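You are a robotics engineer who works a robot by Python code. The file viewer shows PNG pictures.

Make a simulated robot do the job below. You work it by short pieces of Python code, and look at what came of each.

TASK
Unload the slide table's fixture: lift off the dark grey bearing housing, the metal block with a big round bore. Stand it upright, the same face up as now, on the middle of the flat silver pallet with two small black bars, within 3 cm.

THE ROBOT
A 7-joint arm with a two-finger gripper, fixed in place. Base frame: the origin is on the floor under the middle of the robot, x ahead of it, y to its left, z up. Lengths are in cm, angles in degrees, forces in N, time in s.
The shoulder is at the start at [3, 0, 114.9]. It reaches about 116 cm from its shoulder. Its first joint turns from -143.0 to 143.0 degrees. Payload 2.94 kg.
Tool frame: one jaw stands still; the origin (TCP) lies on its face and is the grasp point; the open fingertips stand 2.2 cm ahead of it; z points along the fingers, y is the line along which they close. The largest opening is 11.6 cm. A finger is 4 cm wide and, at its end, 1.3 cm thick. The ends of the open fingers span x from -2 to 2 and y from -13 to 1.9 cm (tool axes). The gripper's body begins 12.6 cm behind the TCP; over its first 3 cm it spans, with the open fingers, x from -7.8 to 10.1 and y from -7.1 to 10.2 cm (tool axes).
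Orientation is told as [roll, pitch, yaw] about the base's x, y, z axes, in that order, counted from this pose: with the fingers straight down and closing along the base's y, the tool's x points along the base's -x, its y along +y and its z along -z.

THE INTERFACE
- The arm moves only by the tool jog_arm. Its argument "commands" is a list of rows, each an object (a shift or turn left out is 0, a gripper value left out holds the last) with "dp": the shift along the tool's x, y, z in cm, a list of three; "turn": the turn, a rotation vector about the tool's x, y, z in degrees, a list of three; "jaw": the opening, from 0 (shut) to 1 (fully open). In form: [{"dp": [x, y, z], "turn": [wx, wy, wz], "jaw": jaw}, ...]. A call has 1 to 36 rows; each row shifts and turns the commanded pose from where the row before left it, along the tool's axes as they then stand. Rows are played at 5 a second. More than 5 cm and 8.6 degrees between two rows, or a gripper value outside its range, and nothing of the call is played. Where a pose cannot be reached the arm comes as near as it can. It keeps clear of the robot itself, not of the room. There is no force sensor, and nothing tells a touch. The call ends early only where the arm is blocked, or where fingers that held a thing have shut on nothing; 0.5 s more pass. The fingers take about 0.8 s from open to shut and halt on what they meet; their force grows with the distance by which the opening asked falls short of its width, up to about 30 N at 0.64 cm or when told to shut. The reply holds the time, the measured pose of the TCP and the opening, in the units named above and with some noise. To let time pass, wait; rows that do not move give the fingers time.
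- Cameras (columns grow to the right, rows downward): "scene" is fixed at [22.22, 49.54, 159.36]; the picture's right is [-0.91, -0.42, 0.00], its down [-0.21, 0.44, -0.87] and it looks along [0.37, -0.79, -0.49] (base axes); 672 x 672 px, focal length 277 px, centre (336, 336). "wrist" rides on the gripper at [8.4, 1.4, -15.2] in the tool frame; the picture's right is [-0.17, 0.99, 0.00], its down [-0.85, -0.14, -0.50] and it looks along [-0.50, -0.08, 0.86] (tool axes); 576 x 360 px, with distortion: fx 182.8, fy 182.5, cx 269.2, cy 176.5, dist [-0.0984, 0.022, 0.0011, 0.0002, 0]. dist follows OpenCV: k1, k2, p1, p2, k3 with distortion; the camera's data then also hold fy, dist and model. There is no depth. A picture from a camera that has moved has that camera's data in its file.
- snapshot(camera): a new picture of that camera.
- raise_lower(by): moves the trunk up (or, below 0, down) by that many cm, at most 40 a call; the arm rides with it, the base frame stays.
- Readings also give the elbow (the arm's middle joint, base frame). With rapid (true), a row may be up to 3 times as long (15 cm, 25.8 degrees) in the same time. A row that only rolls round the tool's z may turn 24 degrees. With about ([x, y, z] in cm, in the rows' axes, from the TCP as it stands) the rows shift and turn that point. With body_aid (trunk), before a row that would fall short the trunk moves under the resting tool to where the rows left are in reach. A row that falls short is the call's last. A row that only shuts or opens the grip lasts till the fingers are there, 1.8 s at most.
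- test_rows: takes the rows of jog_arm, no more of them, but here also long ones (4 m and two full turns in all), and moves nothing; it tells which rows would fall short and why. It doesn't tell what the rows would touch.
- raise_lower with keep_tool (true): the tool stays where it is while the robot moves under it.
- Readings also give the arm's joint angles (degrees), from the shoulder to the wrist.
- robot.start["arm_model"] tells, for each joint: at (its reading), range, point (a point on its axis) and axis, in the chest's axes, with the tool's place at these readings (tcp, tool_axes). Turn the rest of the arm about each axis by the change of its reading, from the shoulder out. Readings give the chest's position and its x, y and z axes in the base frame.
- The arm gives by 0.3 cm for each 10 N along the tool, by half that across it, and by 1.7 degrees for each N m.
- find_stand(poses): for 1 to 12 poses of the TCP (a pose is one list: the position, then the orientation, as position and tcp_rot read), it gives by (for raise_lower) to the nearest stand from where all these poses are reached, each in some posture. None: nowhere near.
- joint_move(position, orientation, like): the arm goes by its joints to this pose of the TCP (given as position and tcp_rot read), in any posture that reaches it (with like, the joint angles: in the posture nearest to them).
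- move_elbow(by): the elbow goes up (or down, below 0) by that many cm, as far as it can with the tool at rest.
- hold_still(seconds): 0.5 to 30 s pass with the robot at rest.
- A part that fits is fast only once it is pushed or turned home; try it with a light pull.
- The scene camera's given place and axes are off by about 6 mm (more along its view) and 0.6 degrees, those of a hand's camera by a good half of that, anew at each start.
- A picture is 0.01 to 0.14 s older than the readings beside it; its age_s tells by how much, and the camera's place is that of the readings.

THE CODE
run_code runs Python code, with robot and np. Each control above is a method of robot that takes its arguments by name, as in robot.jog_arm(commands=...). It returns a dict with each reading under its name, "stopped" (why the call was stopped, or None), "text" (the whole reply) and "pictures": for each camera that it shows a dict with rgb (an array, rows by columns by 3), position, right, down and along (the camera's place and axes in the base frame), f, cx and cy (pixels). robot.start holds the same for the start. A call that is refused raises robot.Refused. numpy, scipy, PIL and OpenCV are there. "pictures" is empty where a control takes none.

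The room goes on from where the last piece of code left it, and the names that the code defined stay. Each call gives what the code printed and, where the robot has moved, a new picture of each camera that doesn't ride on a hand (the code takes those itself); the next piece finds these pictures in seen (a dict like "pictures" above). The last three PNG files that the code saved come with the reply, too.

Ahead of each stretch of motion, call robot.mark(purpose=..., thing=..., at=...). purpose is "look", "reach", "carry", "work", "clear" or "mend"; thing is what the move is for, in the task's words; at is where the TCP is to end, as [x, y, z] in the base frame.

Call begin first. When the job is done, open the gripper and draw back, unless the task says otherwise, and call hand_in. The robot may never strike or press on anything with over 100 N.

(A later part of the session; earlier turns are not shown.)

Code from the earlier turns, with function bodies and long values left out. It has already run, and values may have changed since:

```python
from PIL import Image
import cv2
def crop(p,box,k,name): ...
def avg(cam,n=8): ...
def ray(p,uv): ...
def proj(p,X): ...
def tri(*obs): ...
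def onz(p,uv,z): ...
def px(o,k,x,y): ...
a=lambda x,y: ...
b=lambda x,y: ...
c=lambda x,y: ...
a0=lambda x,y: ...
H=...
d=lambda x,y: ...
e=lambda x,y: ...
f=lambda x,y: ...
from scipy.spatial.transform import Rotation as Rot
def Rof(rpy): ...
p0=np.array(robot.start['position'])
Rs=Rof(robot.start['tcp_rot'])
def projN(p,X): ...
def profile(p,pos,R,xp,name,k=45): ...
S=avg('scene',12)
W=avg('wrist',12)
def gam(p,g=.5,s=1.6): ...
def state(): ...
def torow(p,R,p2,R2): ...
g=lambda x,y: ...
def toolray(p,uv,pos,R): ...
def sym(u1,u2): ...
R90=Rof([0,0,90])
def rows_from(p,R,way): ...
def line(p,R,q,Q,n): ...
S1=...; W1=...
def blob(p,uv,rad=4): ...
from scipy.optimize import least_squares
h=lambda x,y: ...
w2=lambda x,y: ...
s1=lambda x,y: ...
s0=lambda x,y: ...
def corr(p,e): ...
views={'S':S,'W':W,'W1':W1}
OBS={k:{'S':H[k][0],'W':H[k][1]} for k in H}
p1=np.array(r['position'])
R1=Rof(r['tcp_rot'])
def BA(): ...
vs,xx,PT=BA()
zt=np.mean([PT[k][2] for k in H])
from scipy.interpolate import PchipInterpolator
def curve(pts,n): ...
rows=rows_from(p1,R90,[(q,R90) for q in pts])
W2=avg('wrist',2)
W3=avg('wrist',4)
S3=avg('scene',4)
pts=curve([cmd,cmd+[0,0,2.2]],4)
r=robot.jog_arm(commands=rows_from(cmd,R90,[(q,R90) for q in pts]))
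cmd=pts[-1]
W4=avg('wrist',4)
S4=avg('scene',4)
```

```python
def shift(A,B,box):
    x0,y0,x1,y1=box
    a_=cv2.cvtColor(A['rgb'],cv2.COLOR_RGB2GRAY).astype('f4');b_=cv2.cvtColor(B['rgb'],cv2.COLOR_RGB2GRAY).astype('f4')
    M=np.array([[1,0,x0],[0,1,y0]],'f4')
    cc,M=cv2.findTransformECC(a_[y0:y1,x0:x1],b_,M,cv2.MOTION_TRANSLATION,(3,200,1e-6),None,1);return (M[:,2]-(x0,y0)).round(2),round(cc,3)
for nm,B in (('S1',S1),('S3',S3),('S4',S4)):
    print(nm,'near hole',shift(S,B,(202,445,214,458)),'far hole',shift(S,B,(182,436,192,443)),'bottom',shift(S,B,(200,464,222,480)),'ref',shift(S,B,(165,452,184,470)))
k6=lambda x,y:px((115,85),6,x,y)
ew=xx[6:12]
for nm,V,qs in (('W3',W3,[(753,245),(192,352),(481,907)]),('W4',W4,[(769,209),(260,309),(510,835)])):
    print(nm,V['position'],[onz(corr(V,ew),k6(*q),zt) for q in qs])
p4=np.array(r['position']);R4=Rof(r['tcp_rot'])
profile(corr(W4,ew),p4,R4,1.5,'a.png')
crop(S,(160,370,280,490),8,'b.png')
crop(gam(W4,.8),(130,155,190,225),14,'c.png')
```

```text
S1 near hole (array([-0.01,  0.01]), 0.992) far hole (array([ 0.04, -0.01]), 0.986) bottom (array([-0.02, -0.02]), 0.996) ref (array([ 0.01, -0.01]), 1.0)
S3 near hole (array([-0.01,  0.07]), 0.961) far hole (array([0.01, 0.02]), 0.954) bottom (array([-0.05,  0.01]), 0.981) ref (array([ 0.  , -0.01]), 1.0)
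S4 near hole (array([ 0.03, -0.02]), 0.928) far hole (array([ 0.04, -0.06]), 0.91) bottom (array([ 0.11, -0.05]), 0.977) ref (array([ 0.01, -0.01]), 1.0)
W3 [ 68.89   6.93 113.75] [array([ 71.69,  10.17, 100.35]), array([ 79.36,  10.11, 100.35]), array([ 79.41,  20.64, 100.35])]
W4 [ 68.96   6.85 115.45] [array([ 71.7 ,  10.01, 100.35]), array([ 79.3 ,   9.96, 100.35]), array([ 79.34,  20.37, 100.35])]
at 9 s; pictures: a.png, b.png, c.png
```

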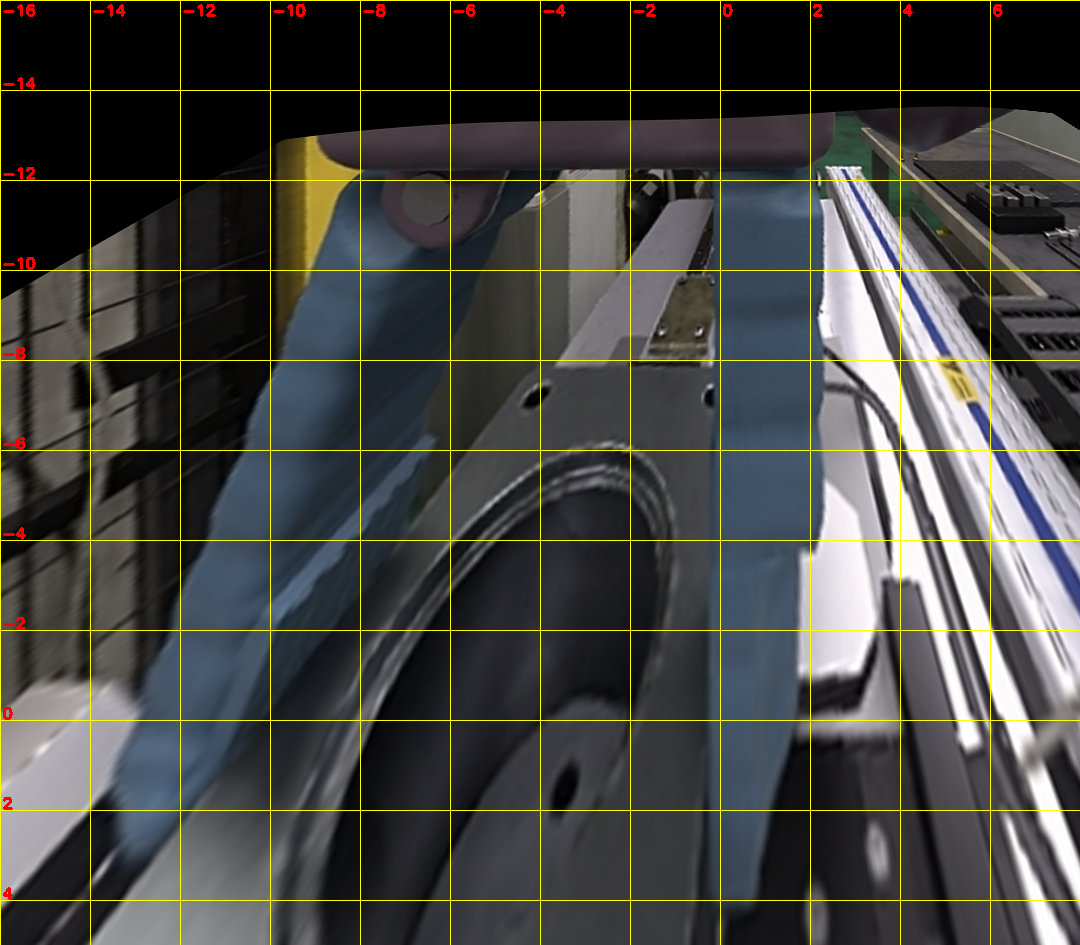

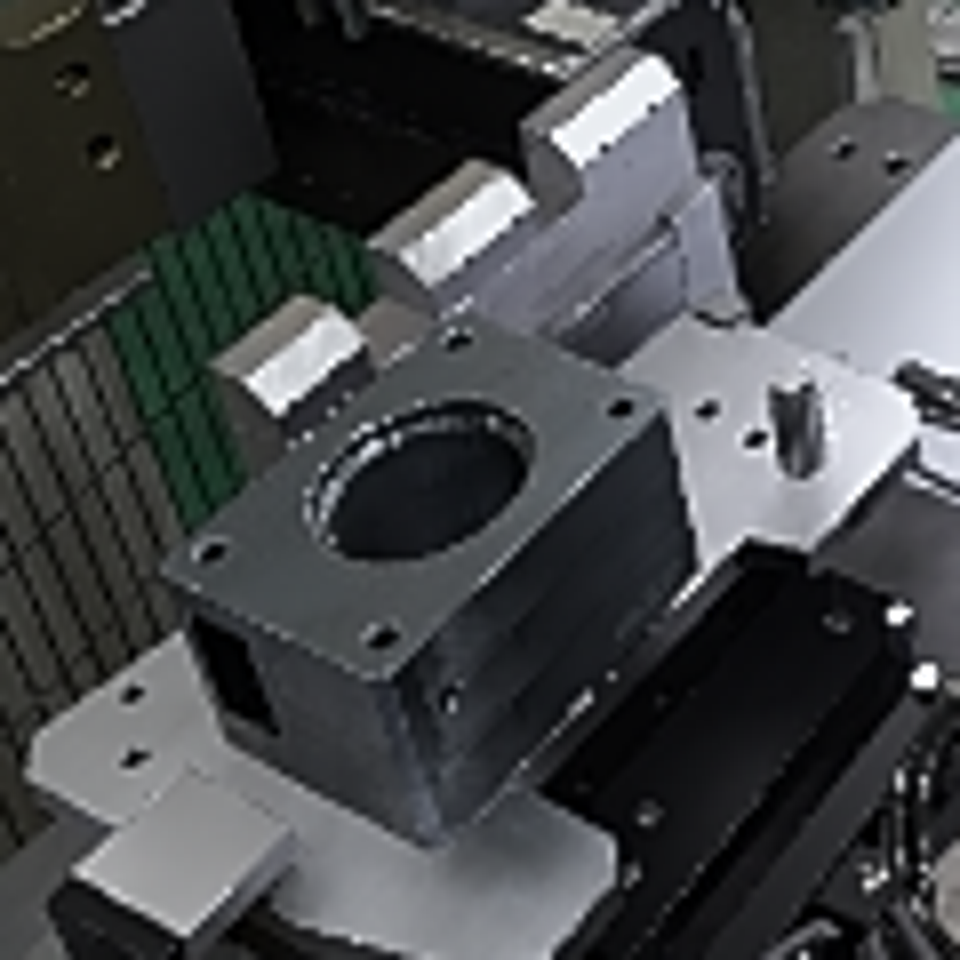

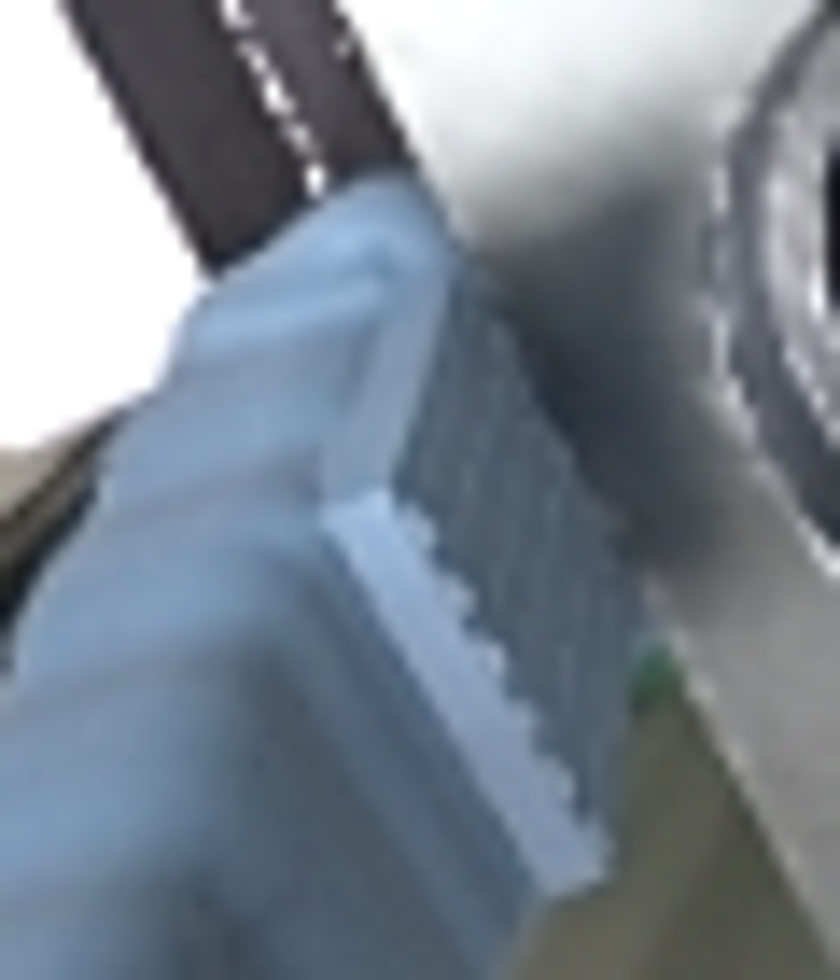

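```python
def toolcam(p):
    q=dict(p);q['position']=Rs.T@(W['position']-p0)
    q['position']=np.array([8.4,1.4,-15.2])
    for k in ('right','down','along'):q[k]=Rs.T@W[k]
    return corr(q,ew)
def topview(p,ztop,k=60):
    q=toolcam(p);ys=np.arange(-12,2,1/k);xs=np.arange(8,-8,-1/k);Y,X=np.meshgrid(ys,xs)
    u,v=projN(q,np.stack([X,Y,np.full_like(X,ztop)],-1));return cv2.remap(p['rgb'],u.astype('f4'),v.astype('f4'),cv2.INTER_CUBIC),xs,ys
ims=[]
for nm,V,z_ in (('W2',W2,-1.82),('W3',W3,-1.76),('W4',W4,0.1)):
    im,xs,ys=topview(V,z_);gm=im.astype(float).mean(2);out=[]
    for x0,x1 in ((5.5,4.5),(4.5,3.5),(3.5,2.6)):
        pr=gm[(xs<x0)&(xs>x1)].mean(0);dg=np.gradient(pr)
        m=(ys>-.8)&(ys<.1);m2=(ys>-10.8)&(ys<-9.6);out.append((round(ys[m][np.argmin(dg[m])],3),round(ys[m2][np.argmax(dg[m2])],3)))
    print(nm,V['position'],V['along'],out)
    ims.append(cv2.resize(gam(V,.6)[130:215,250:285],None,fx=11,fy=11,interpolation=cv2.INTER_CUBIC))
print(shift(W2,W3,(225,110,255,140)),shift(W2,W3,(135,132,160,155)),shift(W2,W3,(190,25,235,55)),shift(W2,W3,(360,70,420,120)))
Image.fromarray(np.hstack(ims)).save('a.png')
Image.fromarray(topview(W4,.1)[0]).save('b.png')
crop(gam(W1,.7),(250,135,345,330),5,'c.png')
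```

```text
W2 [ 68.9    6.95 113.74] [ 0.0835  0.4967 -0.8639] [(np.float64(-0.25), np.float64(-10.383)), (np.float64(-0.25), np.float64(-10.383)), (np.float64(-0.233), np.float64(-10.383))]
W3 [ 68.89   6.93 113.75] [ 0.0834  0.4939 -0.8655] [(np.float64(-0.233), np.float64(-10.383)), (np.float64(-0.233), np.float64(-10.4)), (np.float64(-0.233), np.float64(-10.4))]
W4 [ 68.96   6.85 115.45] [ 0.0797  0.4923 -0.8668] [(np.float64(-0.25), np.float64(-10.45)), (np.float64(-0.25), np.float64(-10.45)), (np.float64(-0.233), np.float64(-10.45))]
(array([ 0.34, -0.24]), 0.954) (array([ 0.33, -0.4 ]), 0.987) (array([-0.37,  0.01]), 0.986) (array([-0.61, -0.41]), 0.987)
at 9 s; pictures: a.png, b.png, c.png
```

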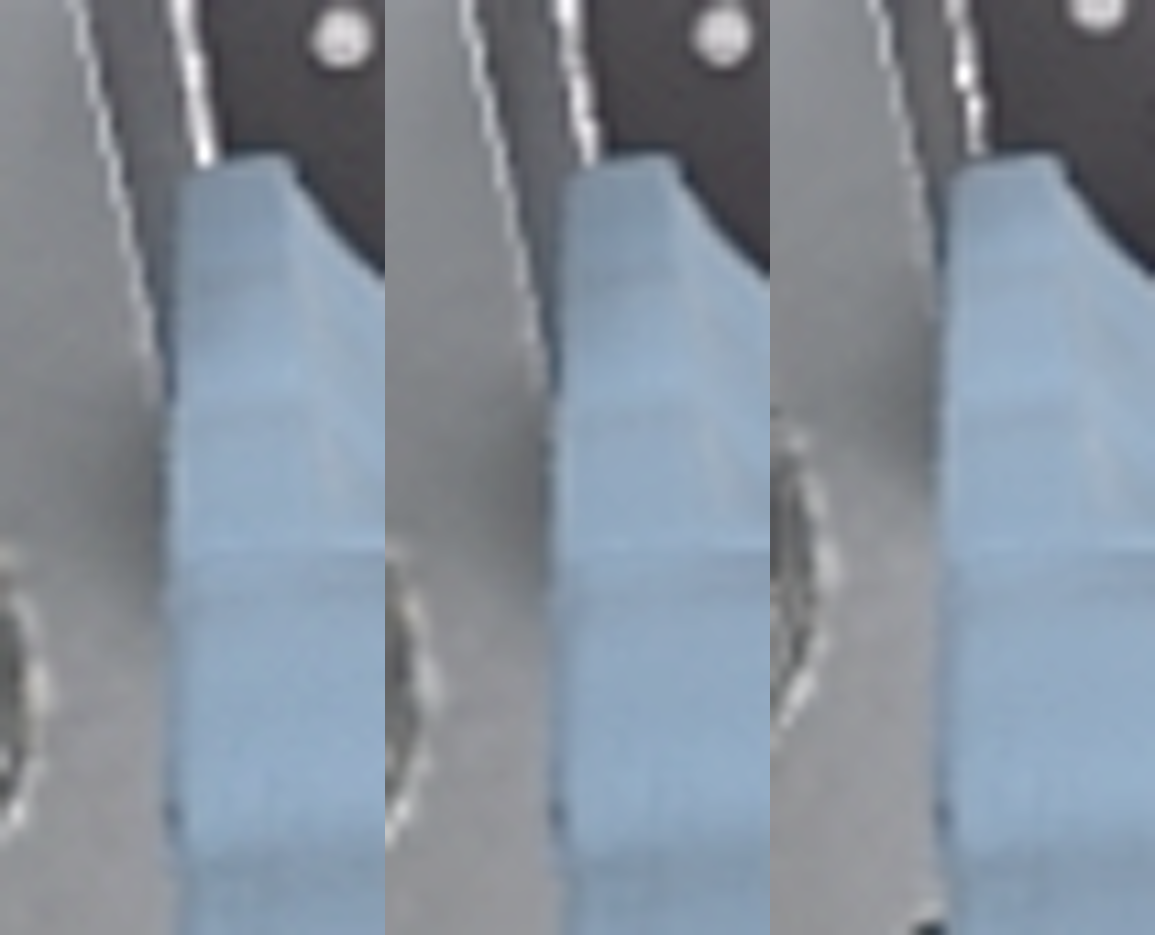

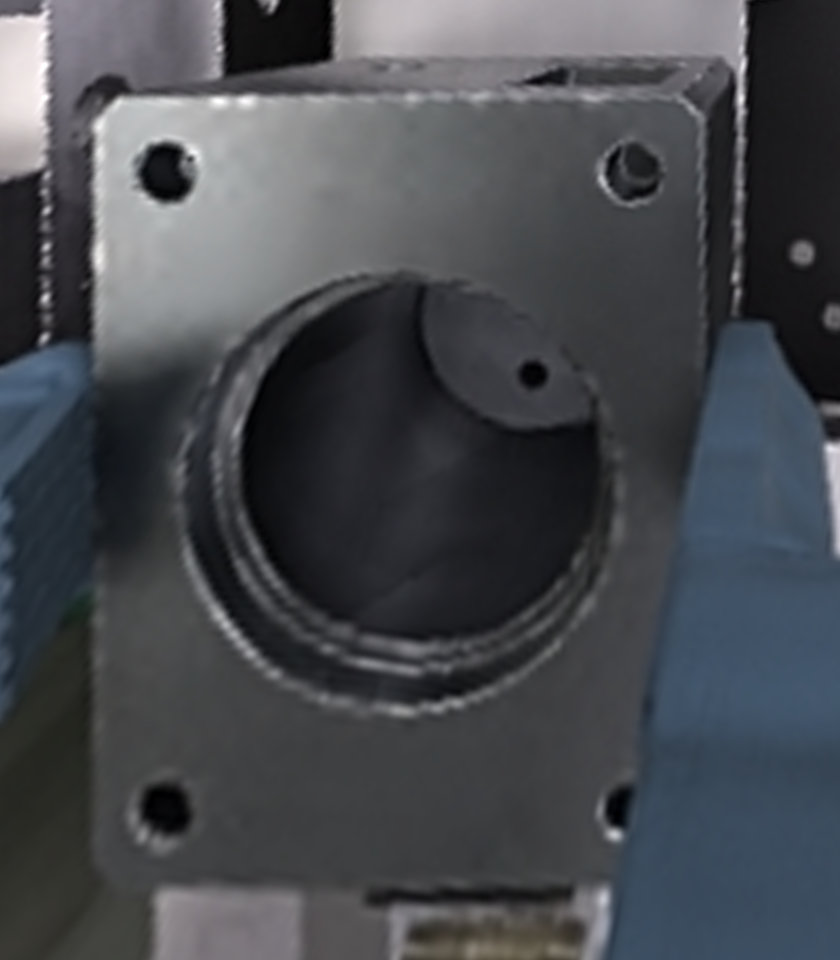

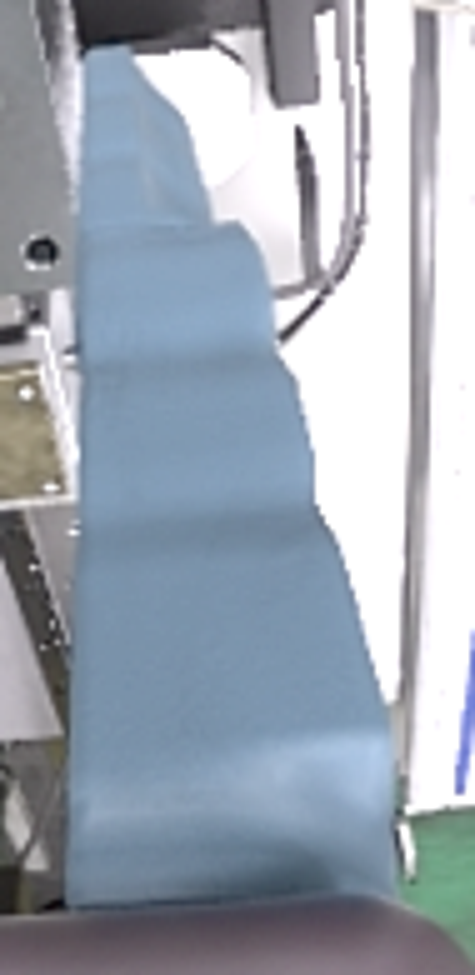

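```python
def ony(p,uv,y):
    o,d_=ray(p,uv);return (o+d_*(y-o[1])/d_[1]).round(2)
print('window',[ony(vs['W'],b(*q),8.82) for q in [(278,415),(262,510),(372,648),(397,565)]])
print('cable tie',tri((vs['S'],d(712,870)),(vs['W'],c(851,140))))
print('bar end',tri((vs['S'],d(338,608)),(vs['W'],c(720,495))))
zp=83.32
hs=np.array([PT['pal near'],PT['pal far'],onz(vs['S'],d(612,845),zp),onz(vs['W'],c(785,580),zp)]);print(hs.round(2),hs.mean(0))
Ry0=Rof([0,0,0])
for hh in (4,6,8,10,13):
    dz=np.array([0,0,hh])
    way=[(np.array(q)-dz,Ry0) for q in ([75.4,14.5,104],[75.4,14.3,101],[75.4,13.05,95.8],[75.4,13.05,103.5],[72,-18.6,103.5],[72,-18.6,87],[72,-17.2,88],[72,-17.2,102])]
    print(hh,robot.test_rows(commands=rows_from(cmd,R90,way))['text'])
```

```text
window [array([71.31,  8.82, 94.13]), array([74.03,  8.82, 94.31]), array([73.98,  8.82, 98.87]), array([71.49,  8.82, 98.92])]
cable tie (array([58.85, -3.25, 86.12]), [0.03, 0.03])
bar end (array([74.81, -7.9 , 84.72]), [0.03, 0.03])
[[ 63.1  -27.88  83.38]
 [ 81.31 -27.96  83.26]
 [ 63.24  -4.81  83.32]
 [ 81.22  -4.85  83.32]] [ 72.21603164 -16.37562859  83.31914752]
4 would fall short: row 1, 2, 3, 4 (row 1: the arm can't take that pose from this posture; short by 0.5 cm and 6.0 degrees; another posture of the arm reaches the last pose; with body_aid the robot looks for a place from which the rows are in reach)
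6 would fall short: row 1, 2, 3 (row 1: the arm can't take that pose from this posture; short by 0.5 cm and 5.0 degrees; another posture of the arm reaches the last pose; with body_aid the robot looks for a place from which the rows are in reach)
8 would fall short: row 1, 2, 3, 4, 6 (row 1: the arm can't take that pose from this posture; short by 0.6 cm and 5.0 degrees; another posture of the arm reaches the last pose; with body_aid the robot looks for a place from which the rows are in reach)
10 would fall short: row 1, 2, 3, 4, 6, 7 (row 1: the arm can't take that pose from this posture; short by 0.7 cm and 5.0 degrees; another posture of the arm reaches the last pose; with body_aid the robot looks for a place from which the rows are in reach)
13 would fall short: row 1, 2, 3, 4, 6, 7 (row 1: the arm can't take that pose from this posture; short by 1.1 cm and 8.0 degrees; another posture of the arm reaches the last pose; with body_aid the robot looks for a place from which the rows are in reach)
at 9 s; pictures: scene
```

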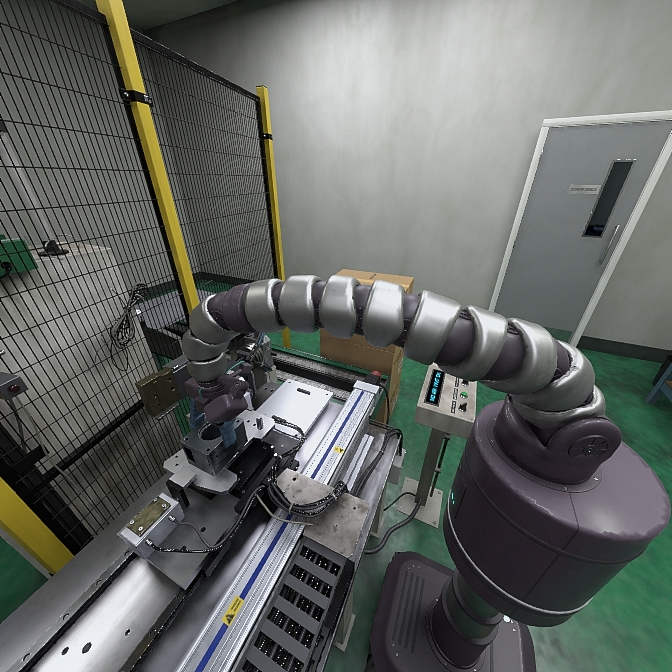

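```python
Rm=Rof([0,0,-90])
for hh in (0,4,8):
    dz=np.array([0,0,hh])
    way=[(np.array([70.2,15.3,104])-dz,R90),(np.array([72,15.3,104])-dz,Ry0)]+[(np.array(q)-dz,Rm) for q in ([74,15.3,104],[73.9,15.3,101],[73.15,15.3,95.8],[73.15,15.3,103.5],[69.9,-16.4,103.5],[69.9,-16.4,87],[70.8,-16.4,88],[70.8,-16.4,102])]
    print(hh,'-90',robot.test_rows(commands=rows_from(cmd,R90,way))['text'])
    way=[(np.array([70.2,15.3,104])-dz,R90),(np.array([72,15.3,104])-dz,Ry0)]+[(np.array(q)-dz,Ry0) for q in ([74,14,103.5],[75,14,103.5],[75.4,14,103.5],[75.4,13.8,101],[75.4,13.05,95.8],[75.4,13.05,98],[75,13.05,103],[72.2,-18.6,103],[72.2,-18.6,87],[72.2,-17.6,88],[72.2,-17.6,102])]
    print(hh,'0',robot.test_rows(commands=rows_from(cmd,R90,way))['text'])
```

```text
0 -90 every row is in reach
0 0 would fall short: row 5, 6, 7, 8 (row 5: the arm can't take that pose from this posture; short by 0.7 cm and 0.0 degrees; another posture of the arm reaches the last pose; with body_aid the robot looks for a place from which the rows are in reach)
4 -90 every row is in reach
4 0 would fall short: row 5, 6, 7, 8 (row 5: the arm can't take that pose from this posture; short by 0.4 cm and 0.0 degrees; another posture of the arm reaches the last pose; with body_aid the robot looks for a place from which the rows are in reach)
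8 -90 every row is in reach
8 0 would fall short: row 5, 6, 7, 8, 11, 12 (row 5: the arm can't take that pose from this posture; short by 0.4 cm and 0.0 degrees; another posture of the arm reaches the last pose; with body_aid the robot looks for a place from which the rows are in reach)
at 9 s; pictures: scene
```

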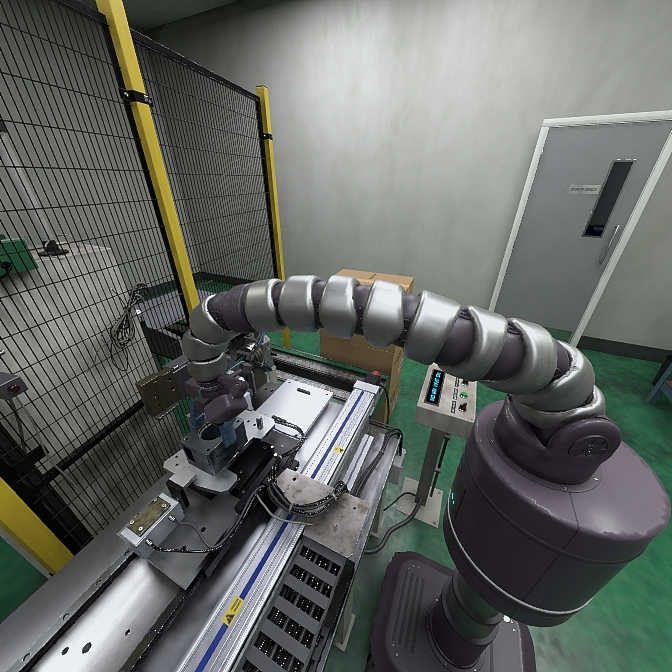

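```python
robot.mark(purpose='mend',thing='dark grey bearing housing',at=[73.2,15.3,95.5])
r=robot.jog_arm(commands=[{'jaw':0.93}]);print(r['text'])
pc=np.array(r['position'])
way=[(np.array([70.2,15.3,101.6]),R90),(np.array([70.1,15.3,103.2]),R90),(np.array([70.1,15.3,104.3]),Rof([0,0,89]))]
st=np.r_[3,6,[8.3]*19,6.5,4,1.8];st*=179/st.sum();yaws=89-np.cumsum(st)
for yw in yaws:
    t=(89-yw)/179
    way.append((np.array([70.1+3.9*t,15.3,np.interp(t,[0,.02,.1,.7,1],[104.3,104.8,105,105,103.8])]),Rof([0,0,yw])))
rows=rows_from(cmd,R90,way)
for i,q in enumerate(rows): q['jaw']=float(np.interp(i,[0,4,14],[.93,.93,.43]))
t=robot.test_rows(commands=rows)['text'];print(t,len(rows))
if 'every row' in t:
    r=robot.jog_arm(commands=rows);print(r['text']);cmd=way[-1][0]
    W5=avg('wrist',4);S5=avg('scene',4)
    crop(W5,(0,0,576,360),2,'a.png'); crop(S5,(160,370,280,490),8,'b.png')
    print('near hole',shift(S,S5,(202,445,214,458)),'bottom',shift(S,S5,(200,464,222,480)))
```

```text
clock: 9.7
position: [70.32, 15.41, 100.69]
tcp_rot: [0.3, 0.2, 89.9]
finger_gap: 10.82
joint angles: [-22.9, 24.8, 7.0, 6.6, -4.0, 26.3, -79.7]
elbow: [49.56, 11.79, 139.97]
joints allow a turn about the tool's z of: [260.0, -100.0]
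trunk travel left (down, up): [-32.7, 16.3]
chest position: [0.34, 0.17, 123.25]
chest axes: [[1.0, 0.0001, -0.0022], [-0.0001, 1.0, -0.0008], [0.0022, 0.0008, 1.0]]
every row is in reach 27
clock: 15.9
position: [74.08, 15.13, 103.87]
tcp_rot: [-0.2, -0.1, -90.0]
finger_gap: 4.96
joint angles: [-17.5, 28.9, 3.6, -1.4, -0.5, 33.0, 100.2]
elbow: [51.6, 11.3, 136.85]
joints allow a turn about the tool's z of: [70.0, -270.0]
trunk travel left (down, up): [-32.7, 16.3]
chest position: [0.23, -0.0, 123.83]
chest axes: [[1.0, -0.0001, -0.0026], [0.0001, 1.0, -0.0007], [0.0026, 0.0007, 1.0]]
near hole (array([0.02, 0.05]), 0.958) bottom (array([ 0.09, -0.04]), 0.981)
at 16 s; pictures: scene, a.png, b.png
```

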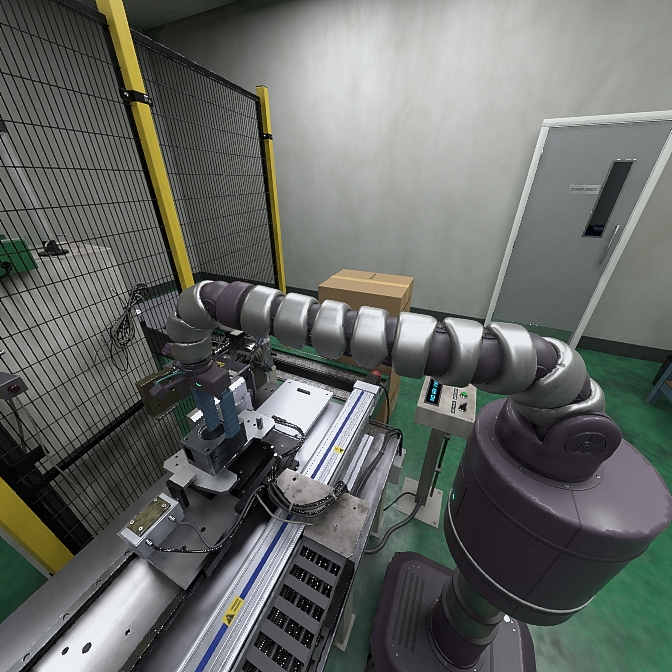

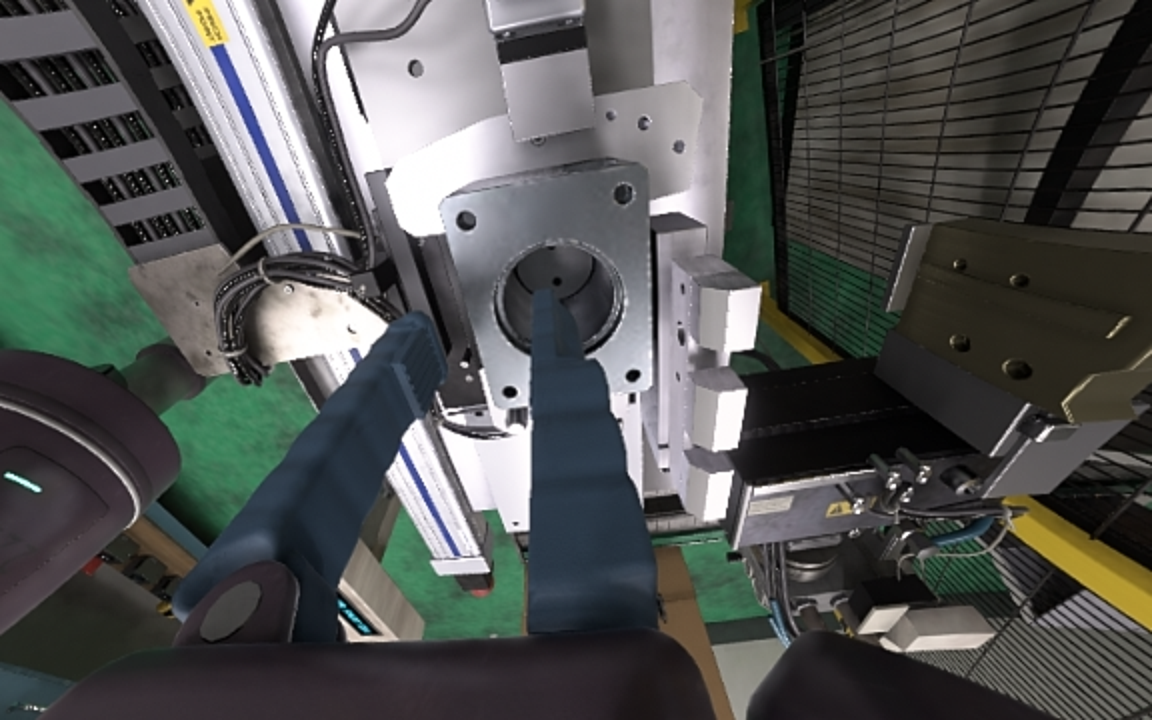

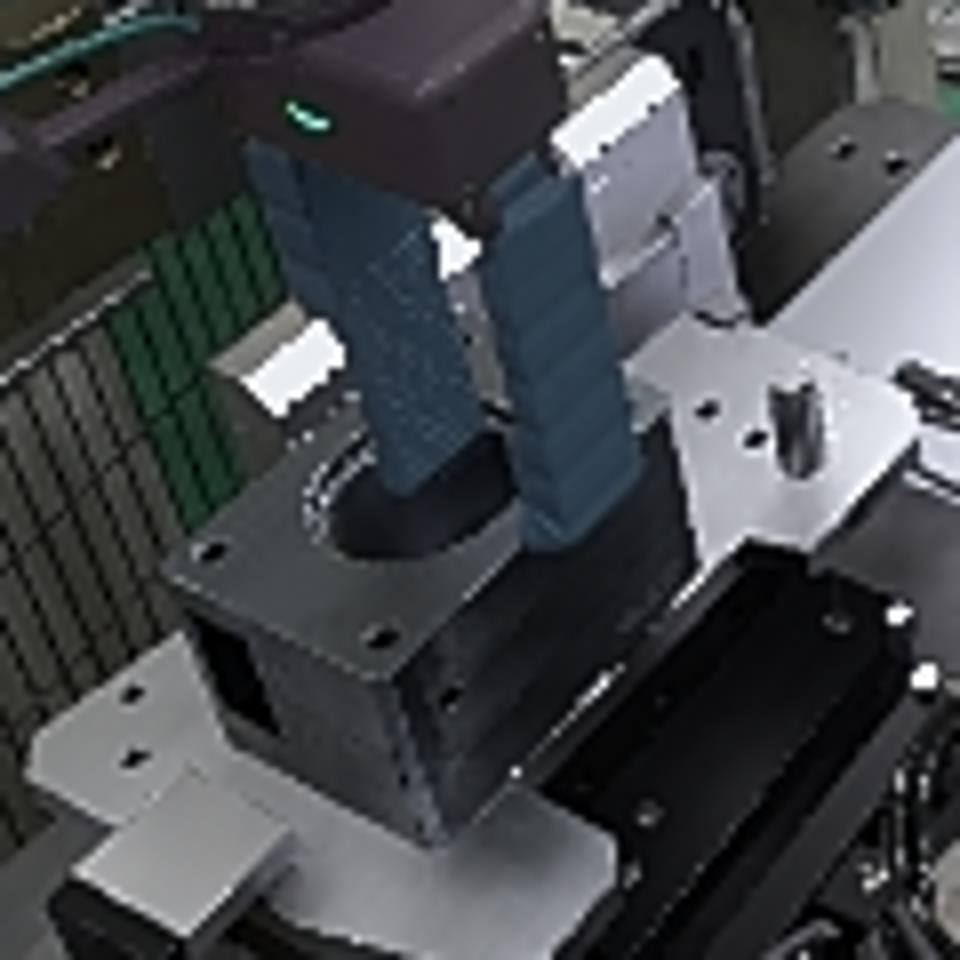

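```python
crop(gam(W5,.7,1.2),(210,70,340,275),6,'a.png')
def basetop(p,z,x0,x1,y0,y1,k=60):
    xs=np.arange(x0,x1,1/k);ys=np.arange(y1,y0,-1/k);X,Y=np.meshgrid(xs,ys)
    u,v=projN(p,np.stack([X,Y,np.full_like(X,z)],-1));im=cv2.remap(gam(p,.6,1.1),u.astype('f4'),v.astype('f4'),cv2.INTER_CUBIC)
    return im
Image.fromarray(basetop(corr(W5,ew),zt,68,83,8,23)).save('b.png')
print(W5['position'])
```

```text
[ 75.53  23.67 118.85]
at 16 s; pictures: a.png, b.png
```

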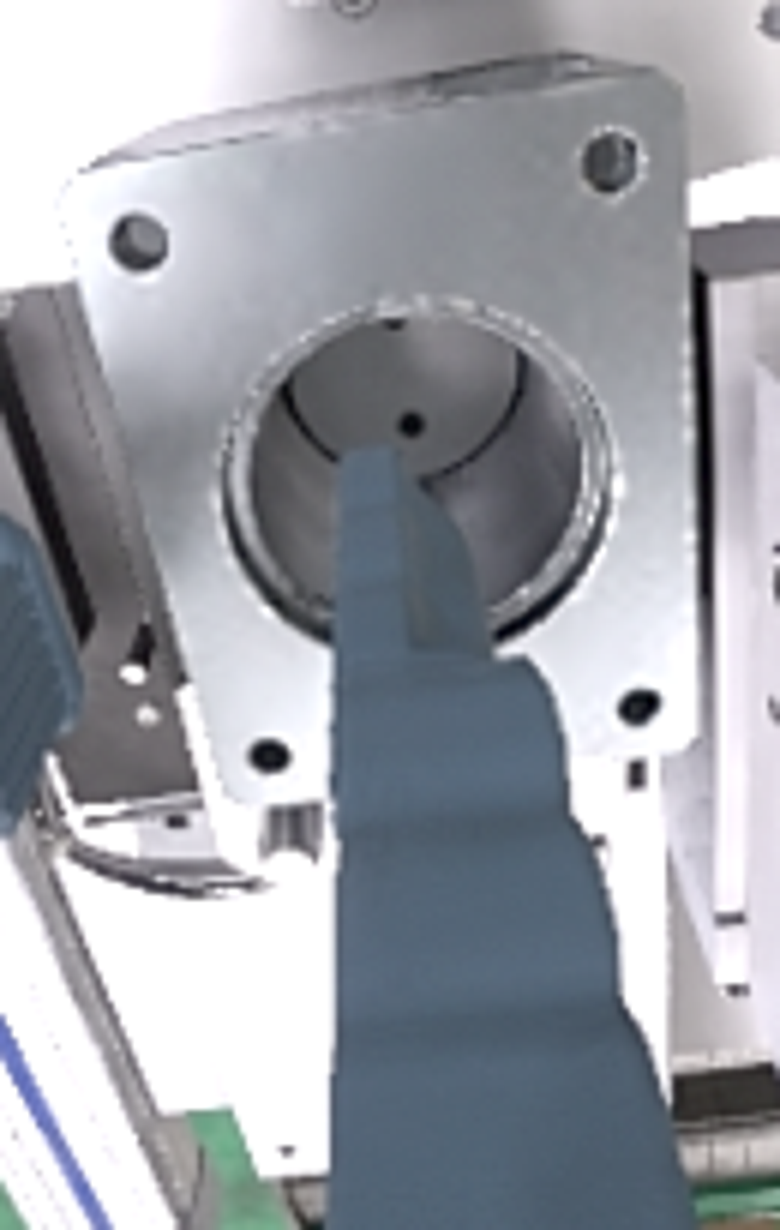

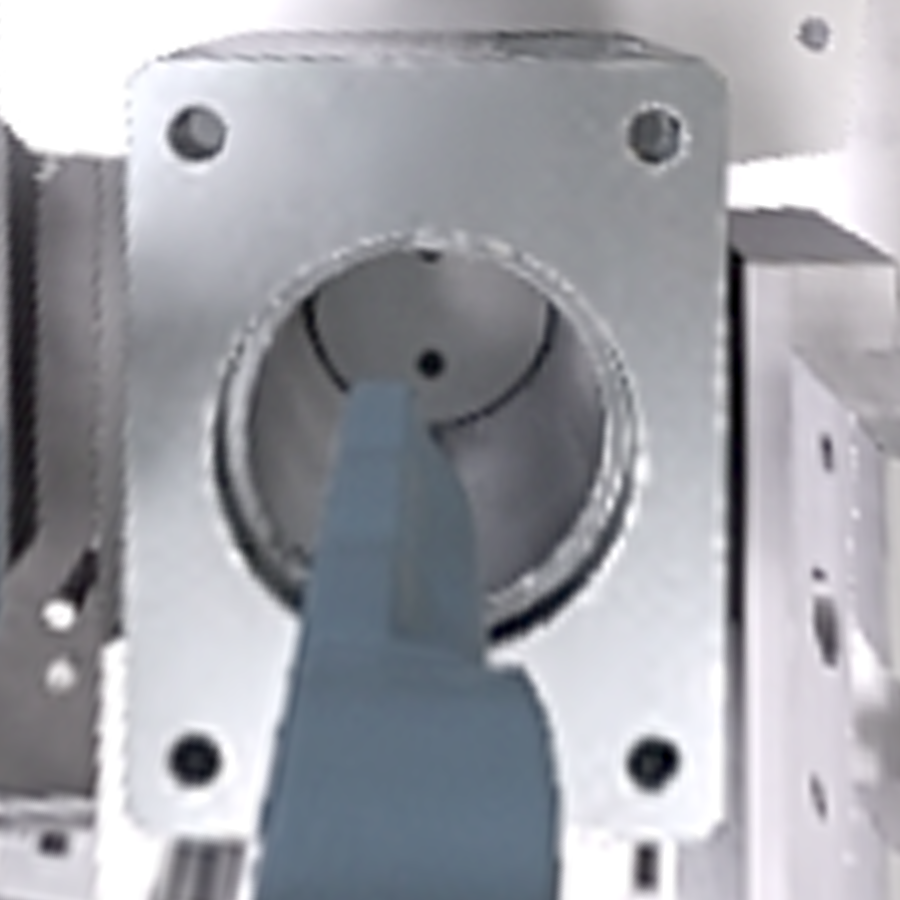

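```python
pm=np.array(r['position'])
def go(pts,start,R=Rm,jaw=None,test=True):
    rows=rows_from(np.array(start,float),R,[(np.array(q),R) for q in pts])
    if jaw is not None:
        for q in rows:q['jaw']=jaw
    if test:
        t=robot.test_rows(commands=rows)['text']
        assert 'every row' in t,t
    r=robot.jog_arm(commands=rows);print(r['text']);return r
r=go(curve([pm,[73.6,15.38,101.0]],4),pm)
if r['stopped'] is None and abs(r['position'][2]-101)<.3:
    pm=np.array(r['position'])
    r=go(curve([pm,[73.35,15.42,97.5],[72.97,15.42,95.5]],6),pm)
    W6=avg('wrist',2);crop(W6,(0,0,576,360),2,'a.png')
    if r['stopped'] is None and np.linalg.norm(np.array(r['position'])-[72.97,15.42,95.5])<.35:
        r=robot.jog_arm(commands=[{'jaw':0}]);print(r['text'])
W7=avg('wrist',4);S7=avg('scene',4)
crop(W7,(0,0,576,360),2,'b.png'); crop(S7,(160,370,280,490),8,'c.png')
print('near hole',shift(S,S7,(202,445,214,458)),'bottom',shift(S,S7,(200,464,222,480)))
```

```text
clock: 17.0
position: [73.52, 15.56, 101.06]
tcp_rot: [-0.1, -0.1, -90.0]
finger_gap: 4.96
joint angles: [-17.9, 28.6, 3.7, 0.6, -0.6, 30.7, 100.5]
elbow: [51.48, 11.4, 136.42]
joints allow a turn about the tool's z of: [70.0, -280.0]
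trunk travel left (down, up): [-33.3, 15.7]
chest position: [0.23, -0.0, 123.83]
chest axes: [[1.0, 0.0, -0.0026], [0.0, 1.0, -0.0007], [0.0026, 0.0007, 1.0]]
clock: 18.7
position: [72.92, 15.49, 95.33]
tcp_rot: [-0.2, -0.1, -90.0]
finger_gap: 4.96
joint angles: [-18.0, 29.2, 3.8, 2.4, -0.4, 27.6, 100.5]
elbow: [51.8, 11.51, 133.44]
joints allow a turn about the tool's z of: [70.0, -280.0]
trunk travel left (down, up): [-33.3, 15.7]
chest position: [0.22, -0.0, 123.83]
chest axes: [[1.0, 0.0, -0.0025], [0.0, 1.0, -0.0007], [0.0025, 0.0007, 1.0]]
clock: 19.6
position: [72.71, 15.45, 95.27]
tcp_rot: [-0.8, 0.0, -89.8]
finger_gap: 2.29
joint angles: [-17.8, 29.5, 3.7, 2.0, -0.1, 28.1, 100.2]
elbow: [51.98, 11.62, 133.1]
joints allow a turn about the tool's z of: [70.0, -280.0]
trunk travel left (down, up): [-33.3, 15.7]
chest position: [0.16, 0.17, 123.92]
chest axes: [[1.0, 0.0001, -0.0017], [-0.0001, 1.0, -0.0006], [0.0017, 0.0006, 1.0]]
near hole (array([ 0.1 , -0.11]), 0.726) bottom (array([-0.28, -0.17]), 0.946)
at 20 s; pictures: scene, a.png, b.png, c.png
```

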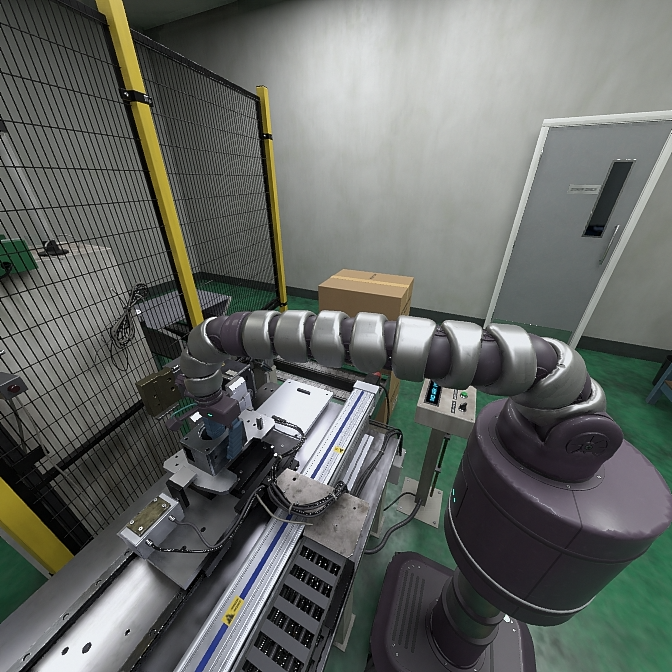

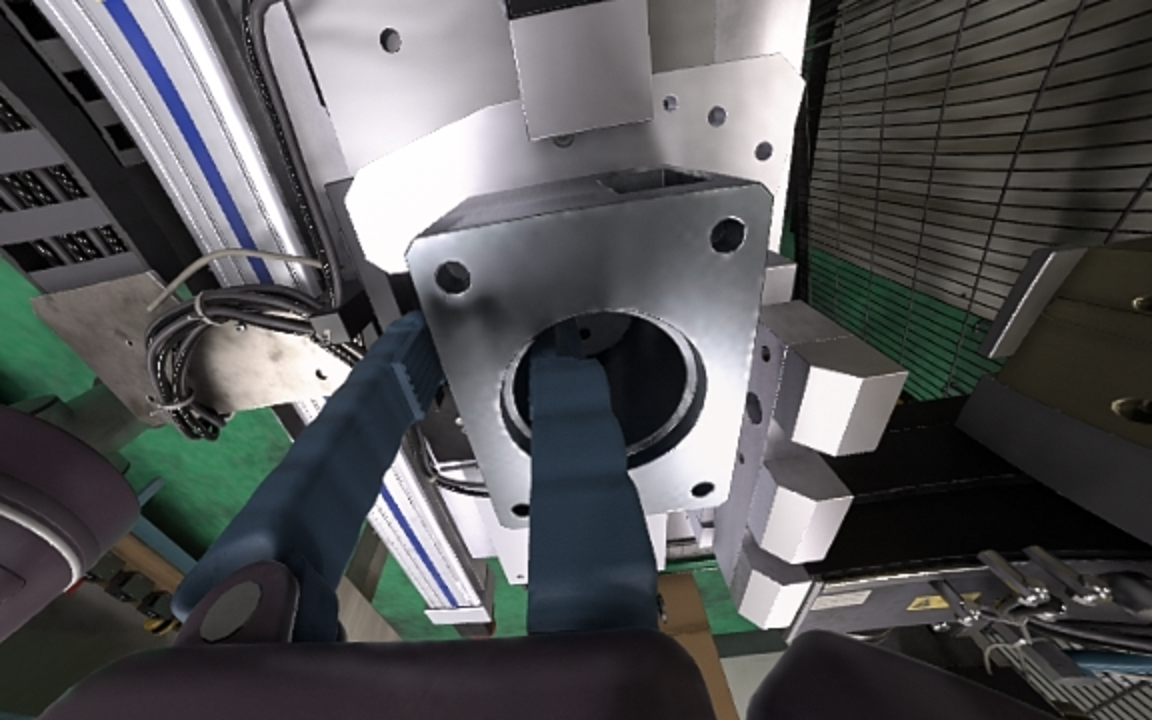

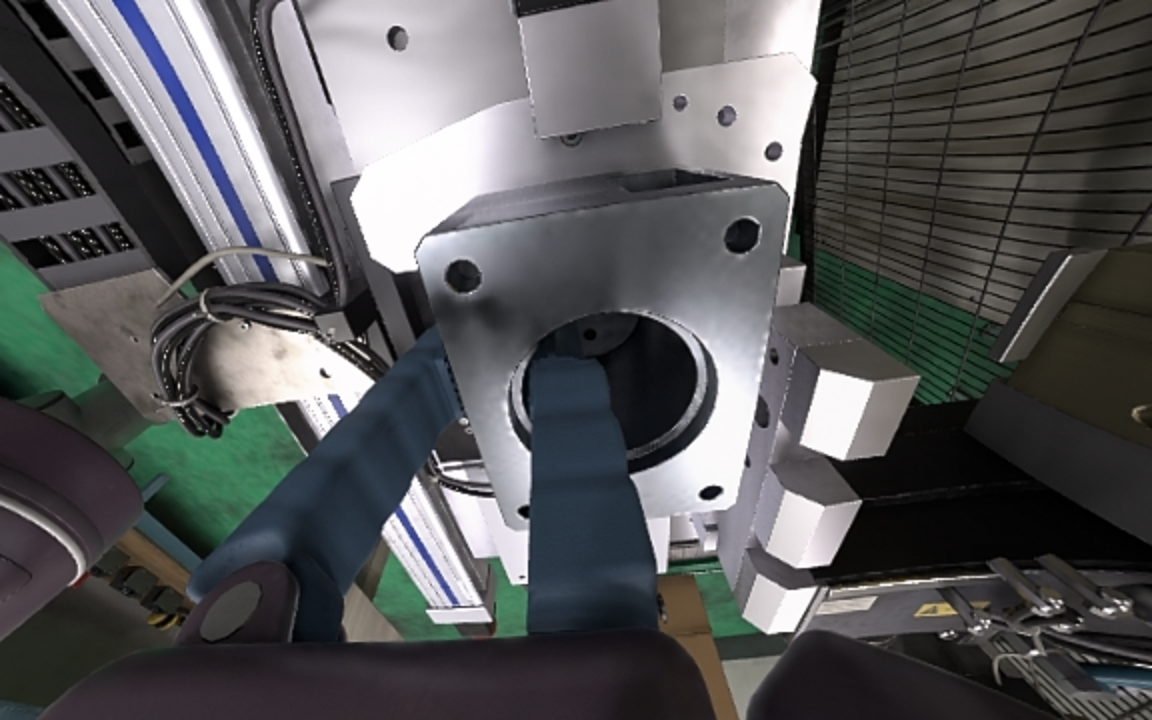

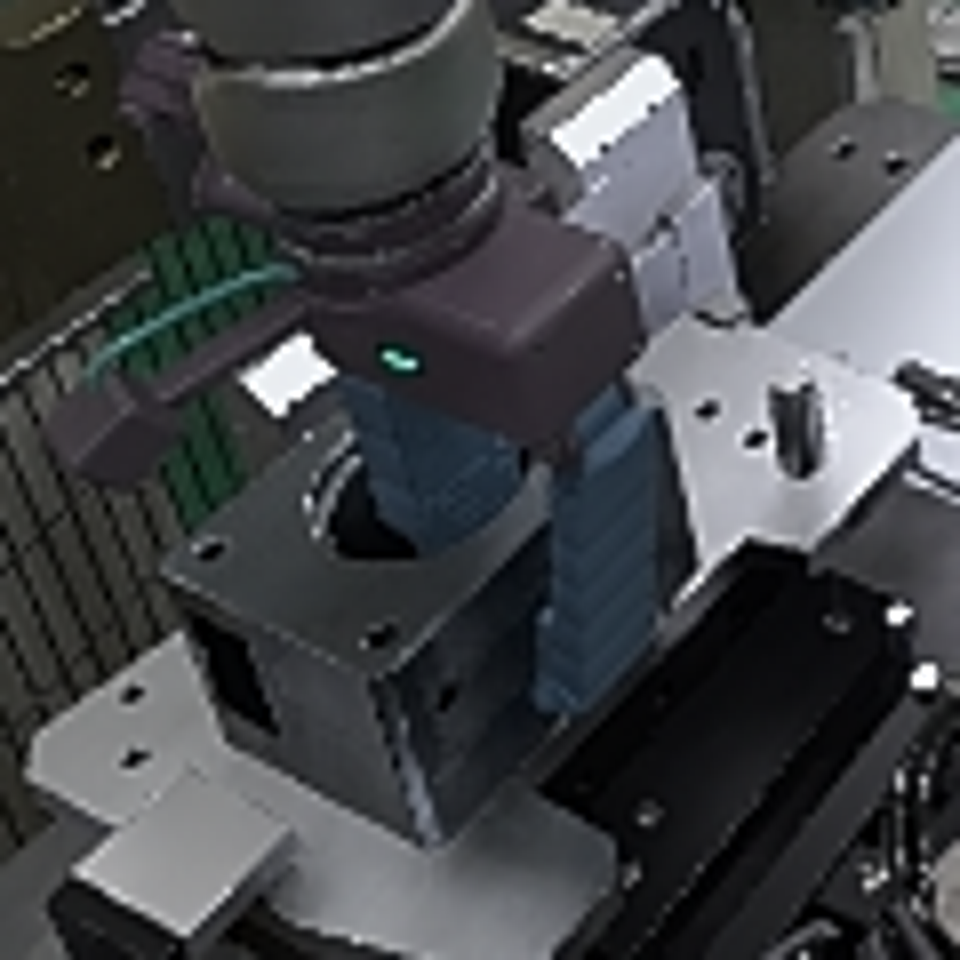

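```python
pg=np.array(r['position'])
robot.mark(purpose='carry',thing='dark grey bearing housing',at=[69.4,-16.3,86.7])
cmd=np.array([72.95,15.45,95.35])
pts=[cmd+[-.15,0,.2],cmd+[-.25,0,.7],cmd+[-.25,0,1.4],cmd+[-.25,0,2.0],cmd+[-.25,0,2.3]]
r=go(pts,cmd);cmd=pts[-1]
W8=avg('wrist',4);S8=avg('scene',4)
crop(W8,(0,0,576,360),2,'b.png'); crop(S8,(160,370,280,490),8,'c.png')
def slip(A,B):
    for bx in [(218,125,246,152),(358,105,385,130),(346,238,364,254)]:
        try:print(shift(A,B,bx),end=' ')
        except Exception as ex:print('nomatch',end=' ')
    print()
slip(W7,W8)
```

```text
clock: 21.2
position: [72.79, 15.48, 97.59]
tcp_rot: [0.1, -0.1, -90.0]
finger_gap: 2.55
joint angles: [-17.9, 28.0, 3.7, 3.3, -0.8, 27.6, 100.6]
elbow: [51.2, 11.71, 135.64]
joints allow a turn about the tool's z of: [70.0, -280.0]
trunk travel left (down, up): [-33.3, 15.7]
chest position: [0.26, 0.14, 123.87]
chest axes: [[1.0, 0.0, -0.0027], [0.0, 1.0, -0.0007], [0.0027, 0.0007, 1.0]]
nomatch (array([-0.47,  7.63]), 0.402) (array([-2.11,  2.07]), 0.495)
at 22 s; pictures: scene, b.png, c.png
```

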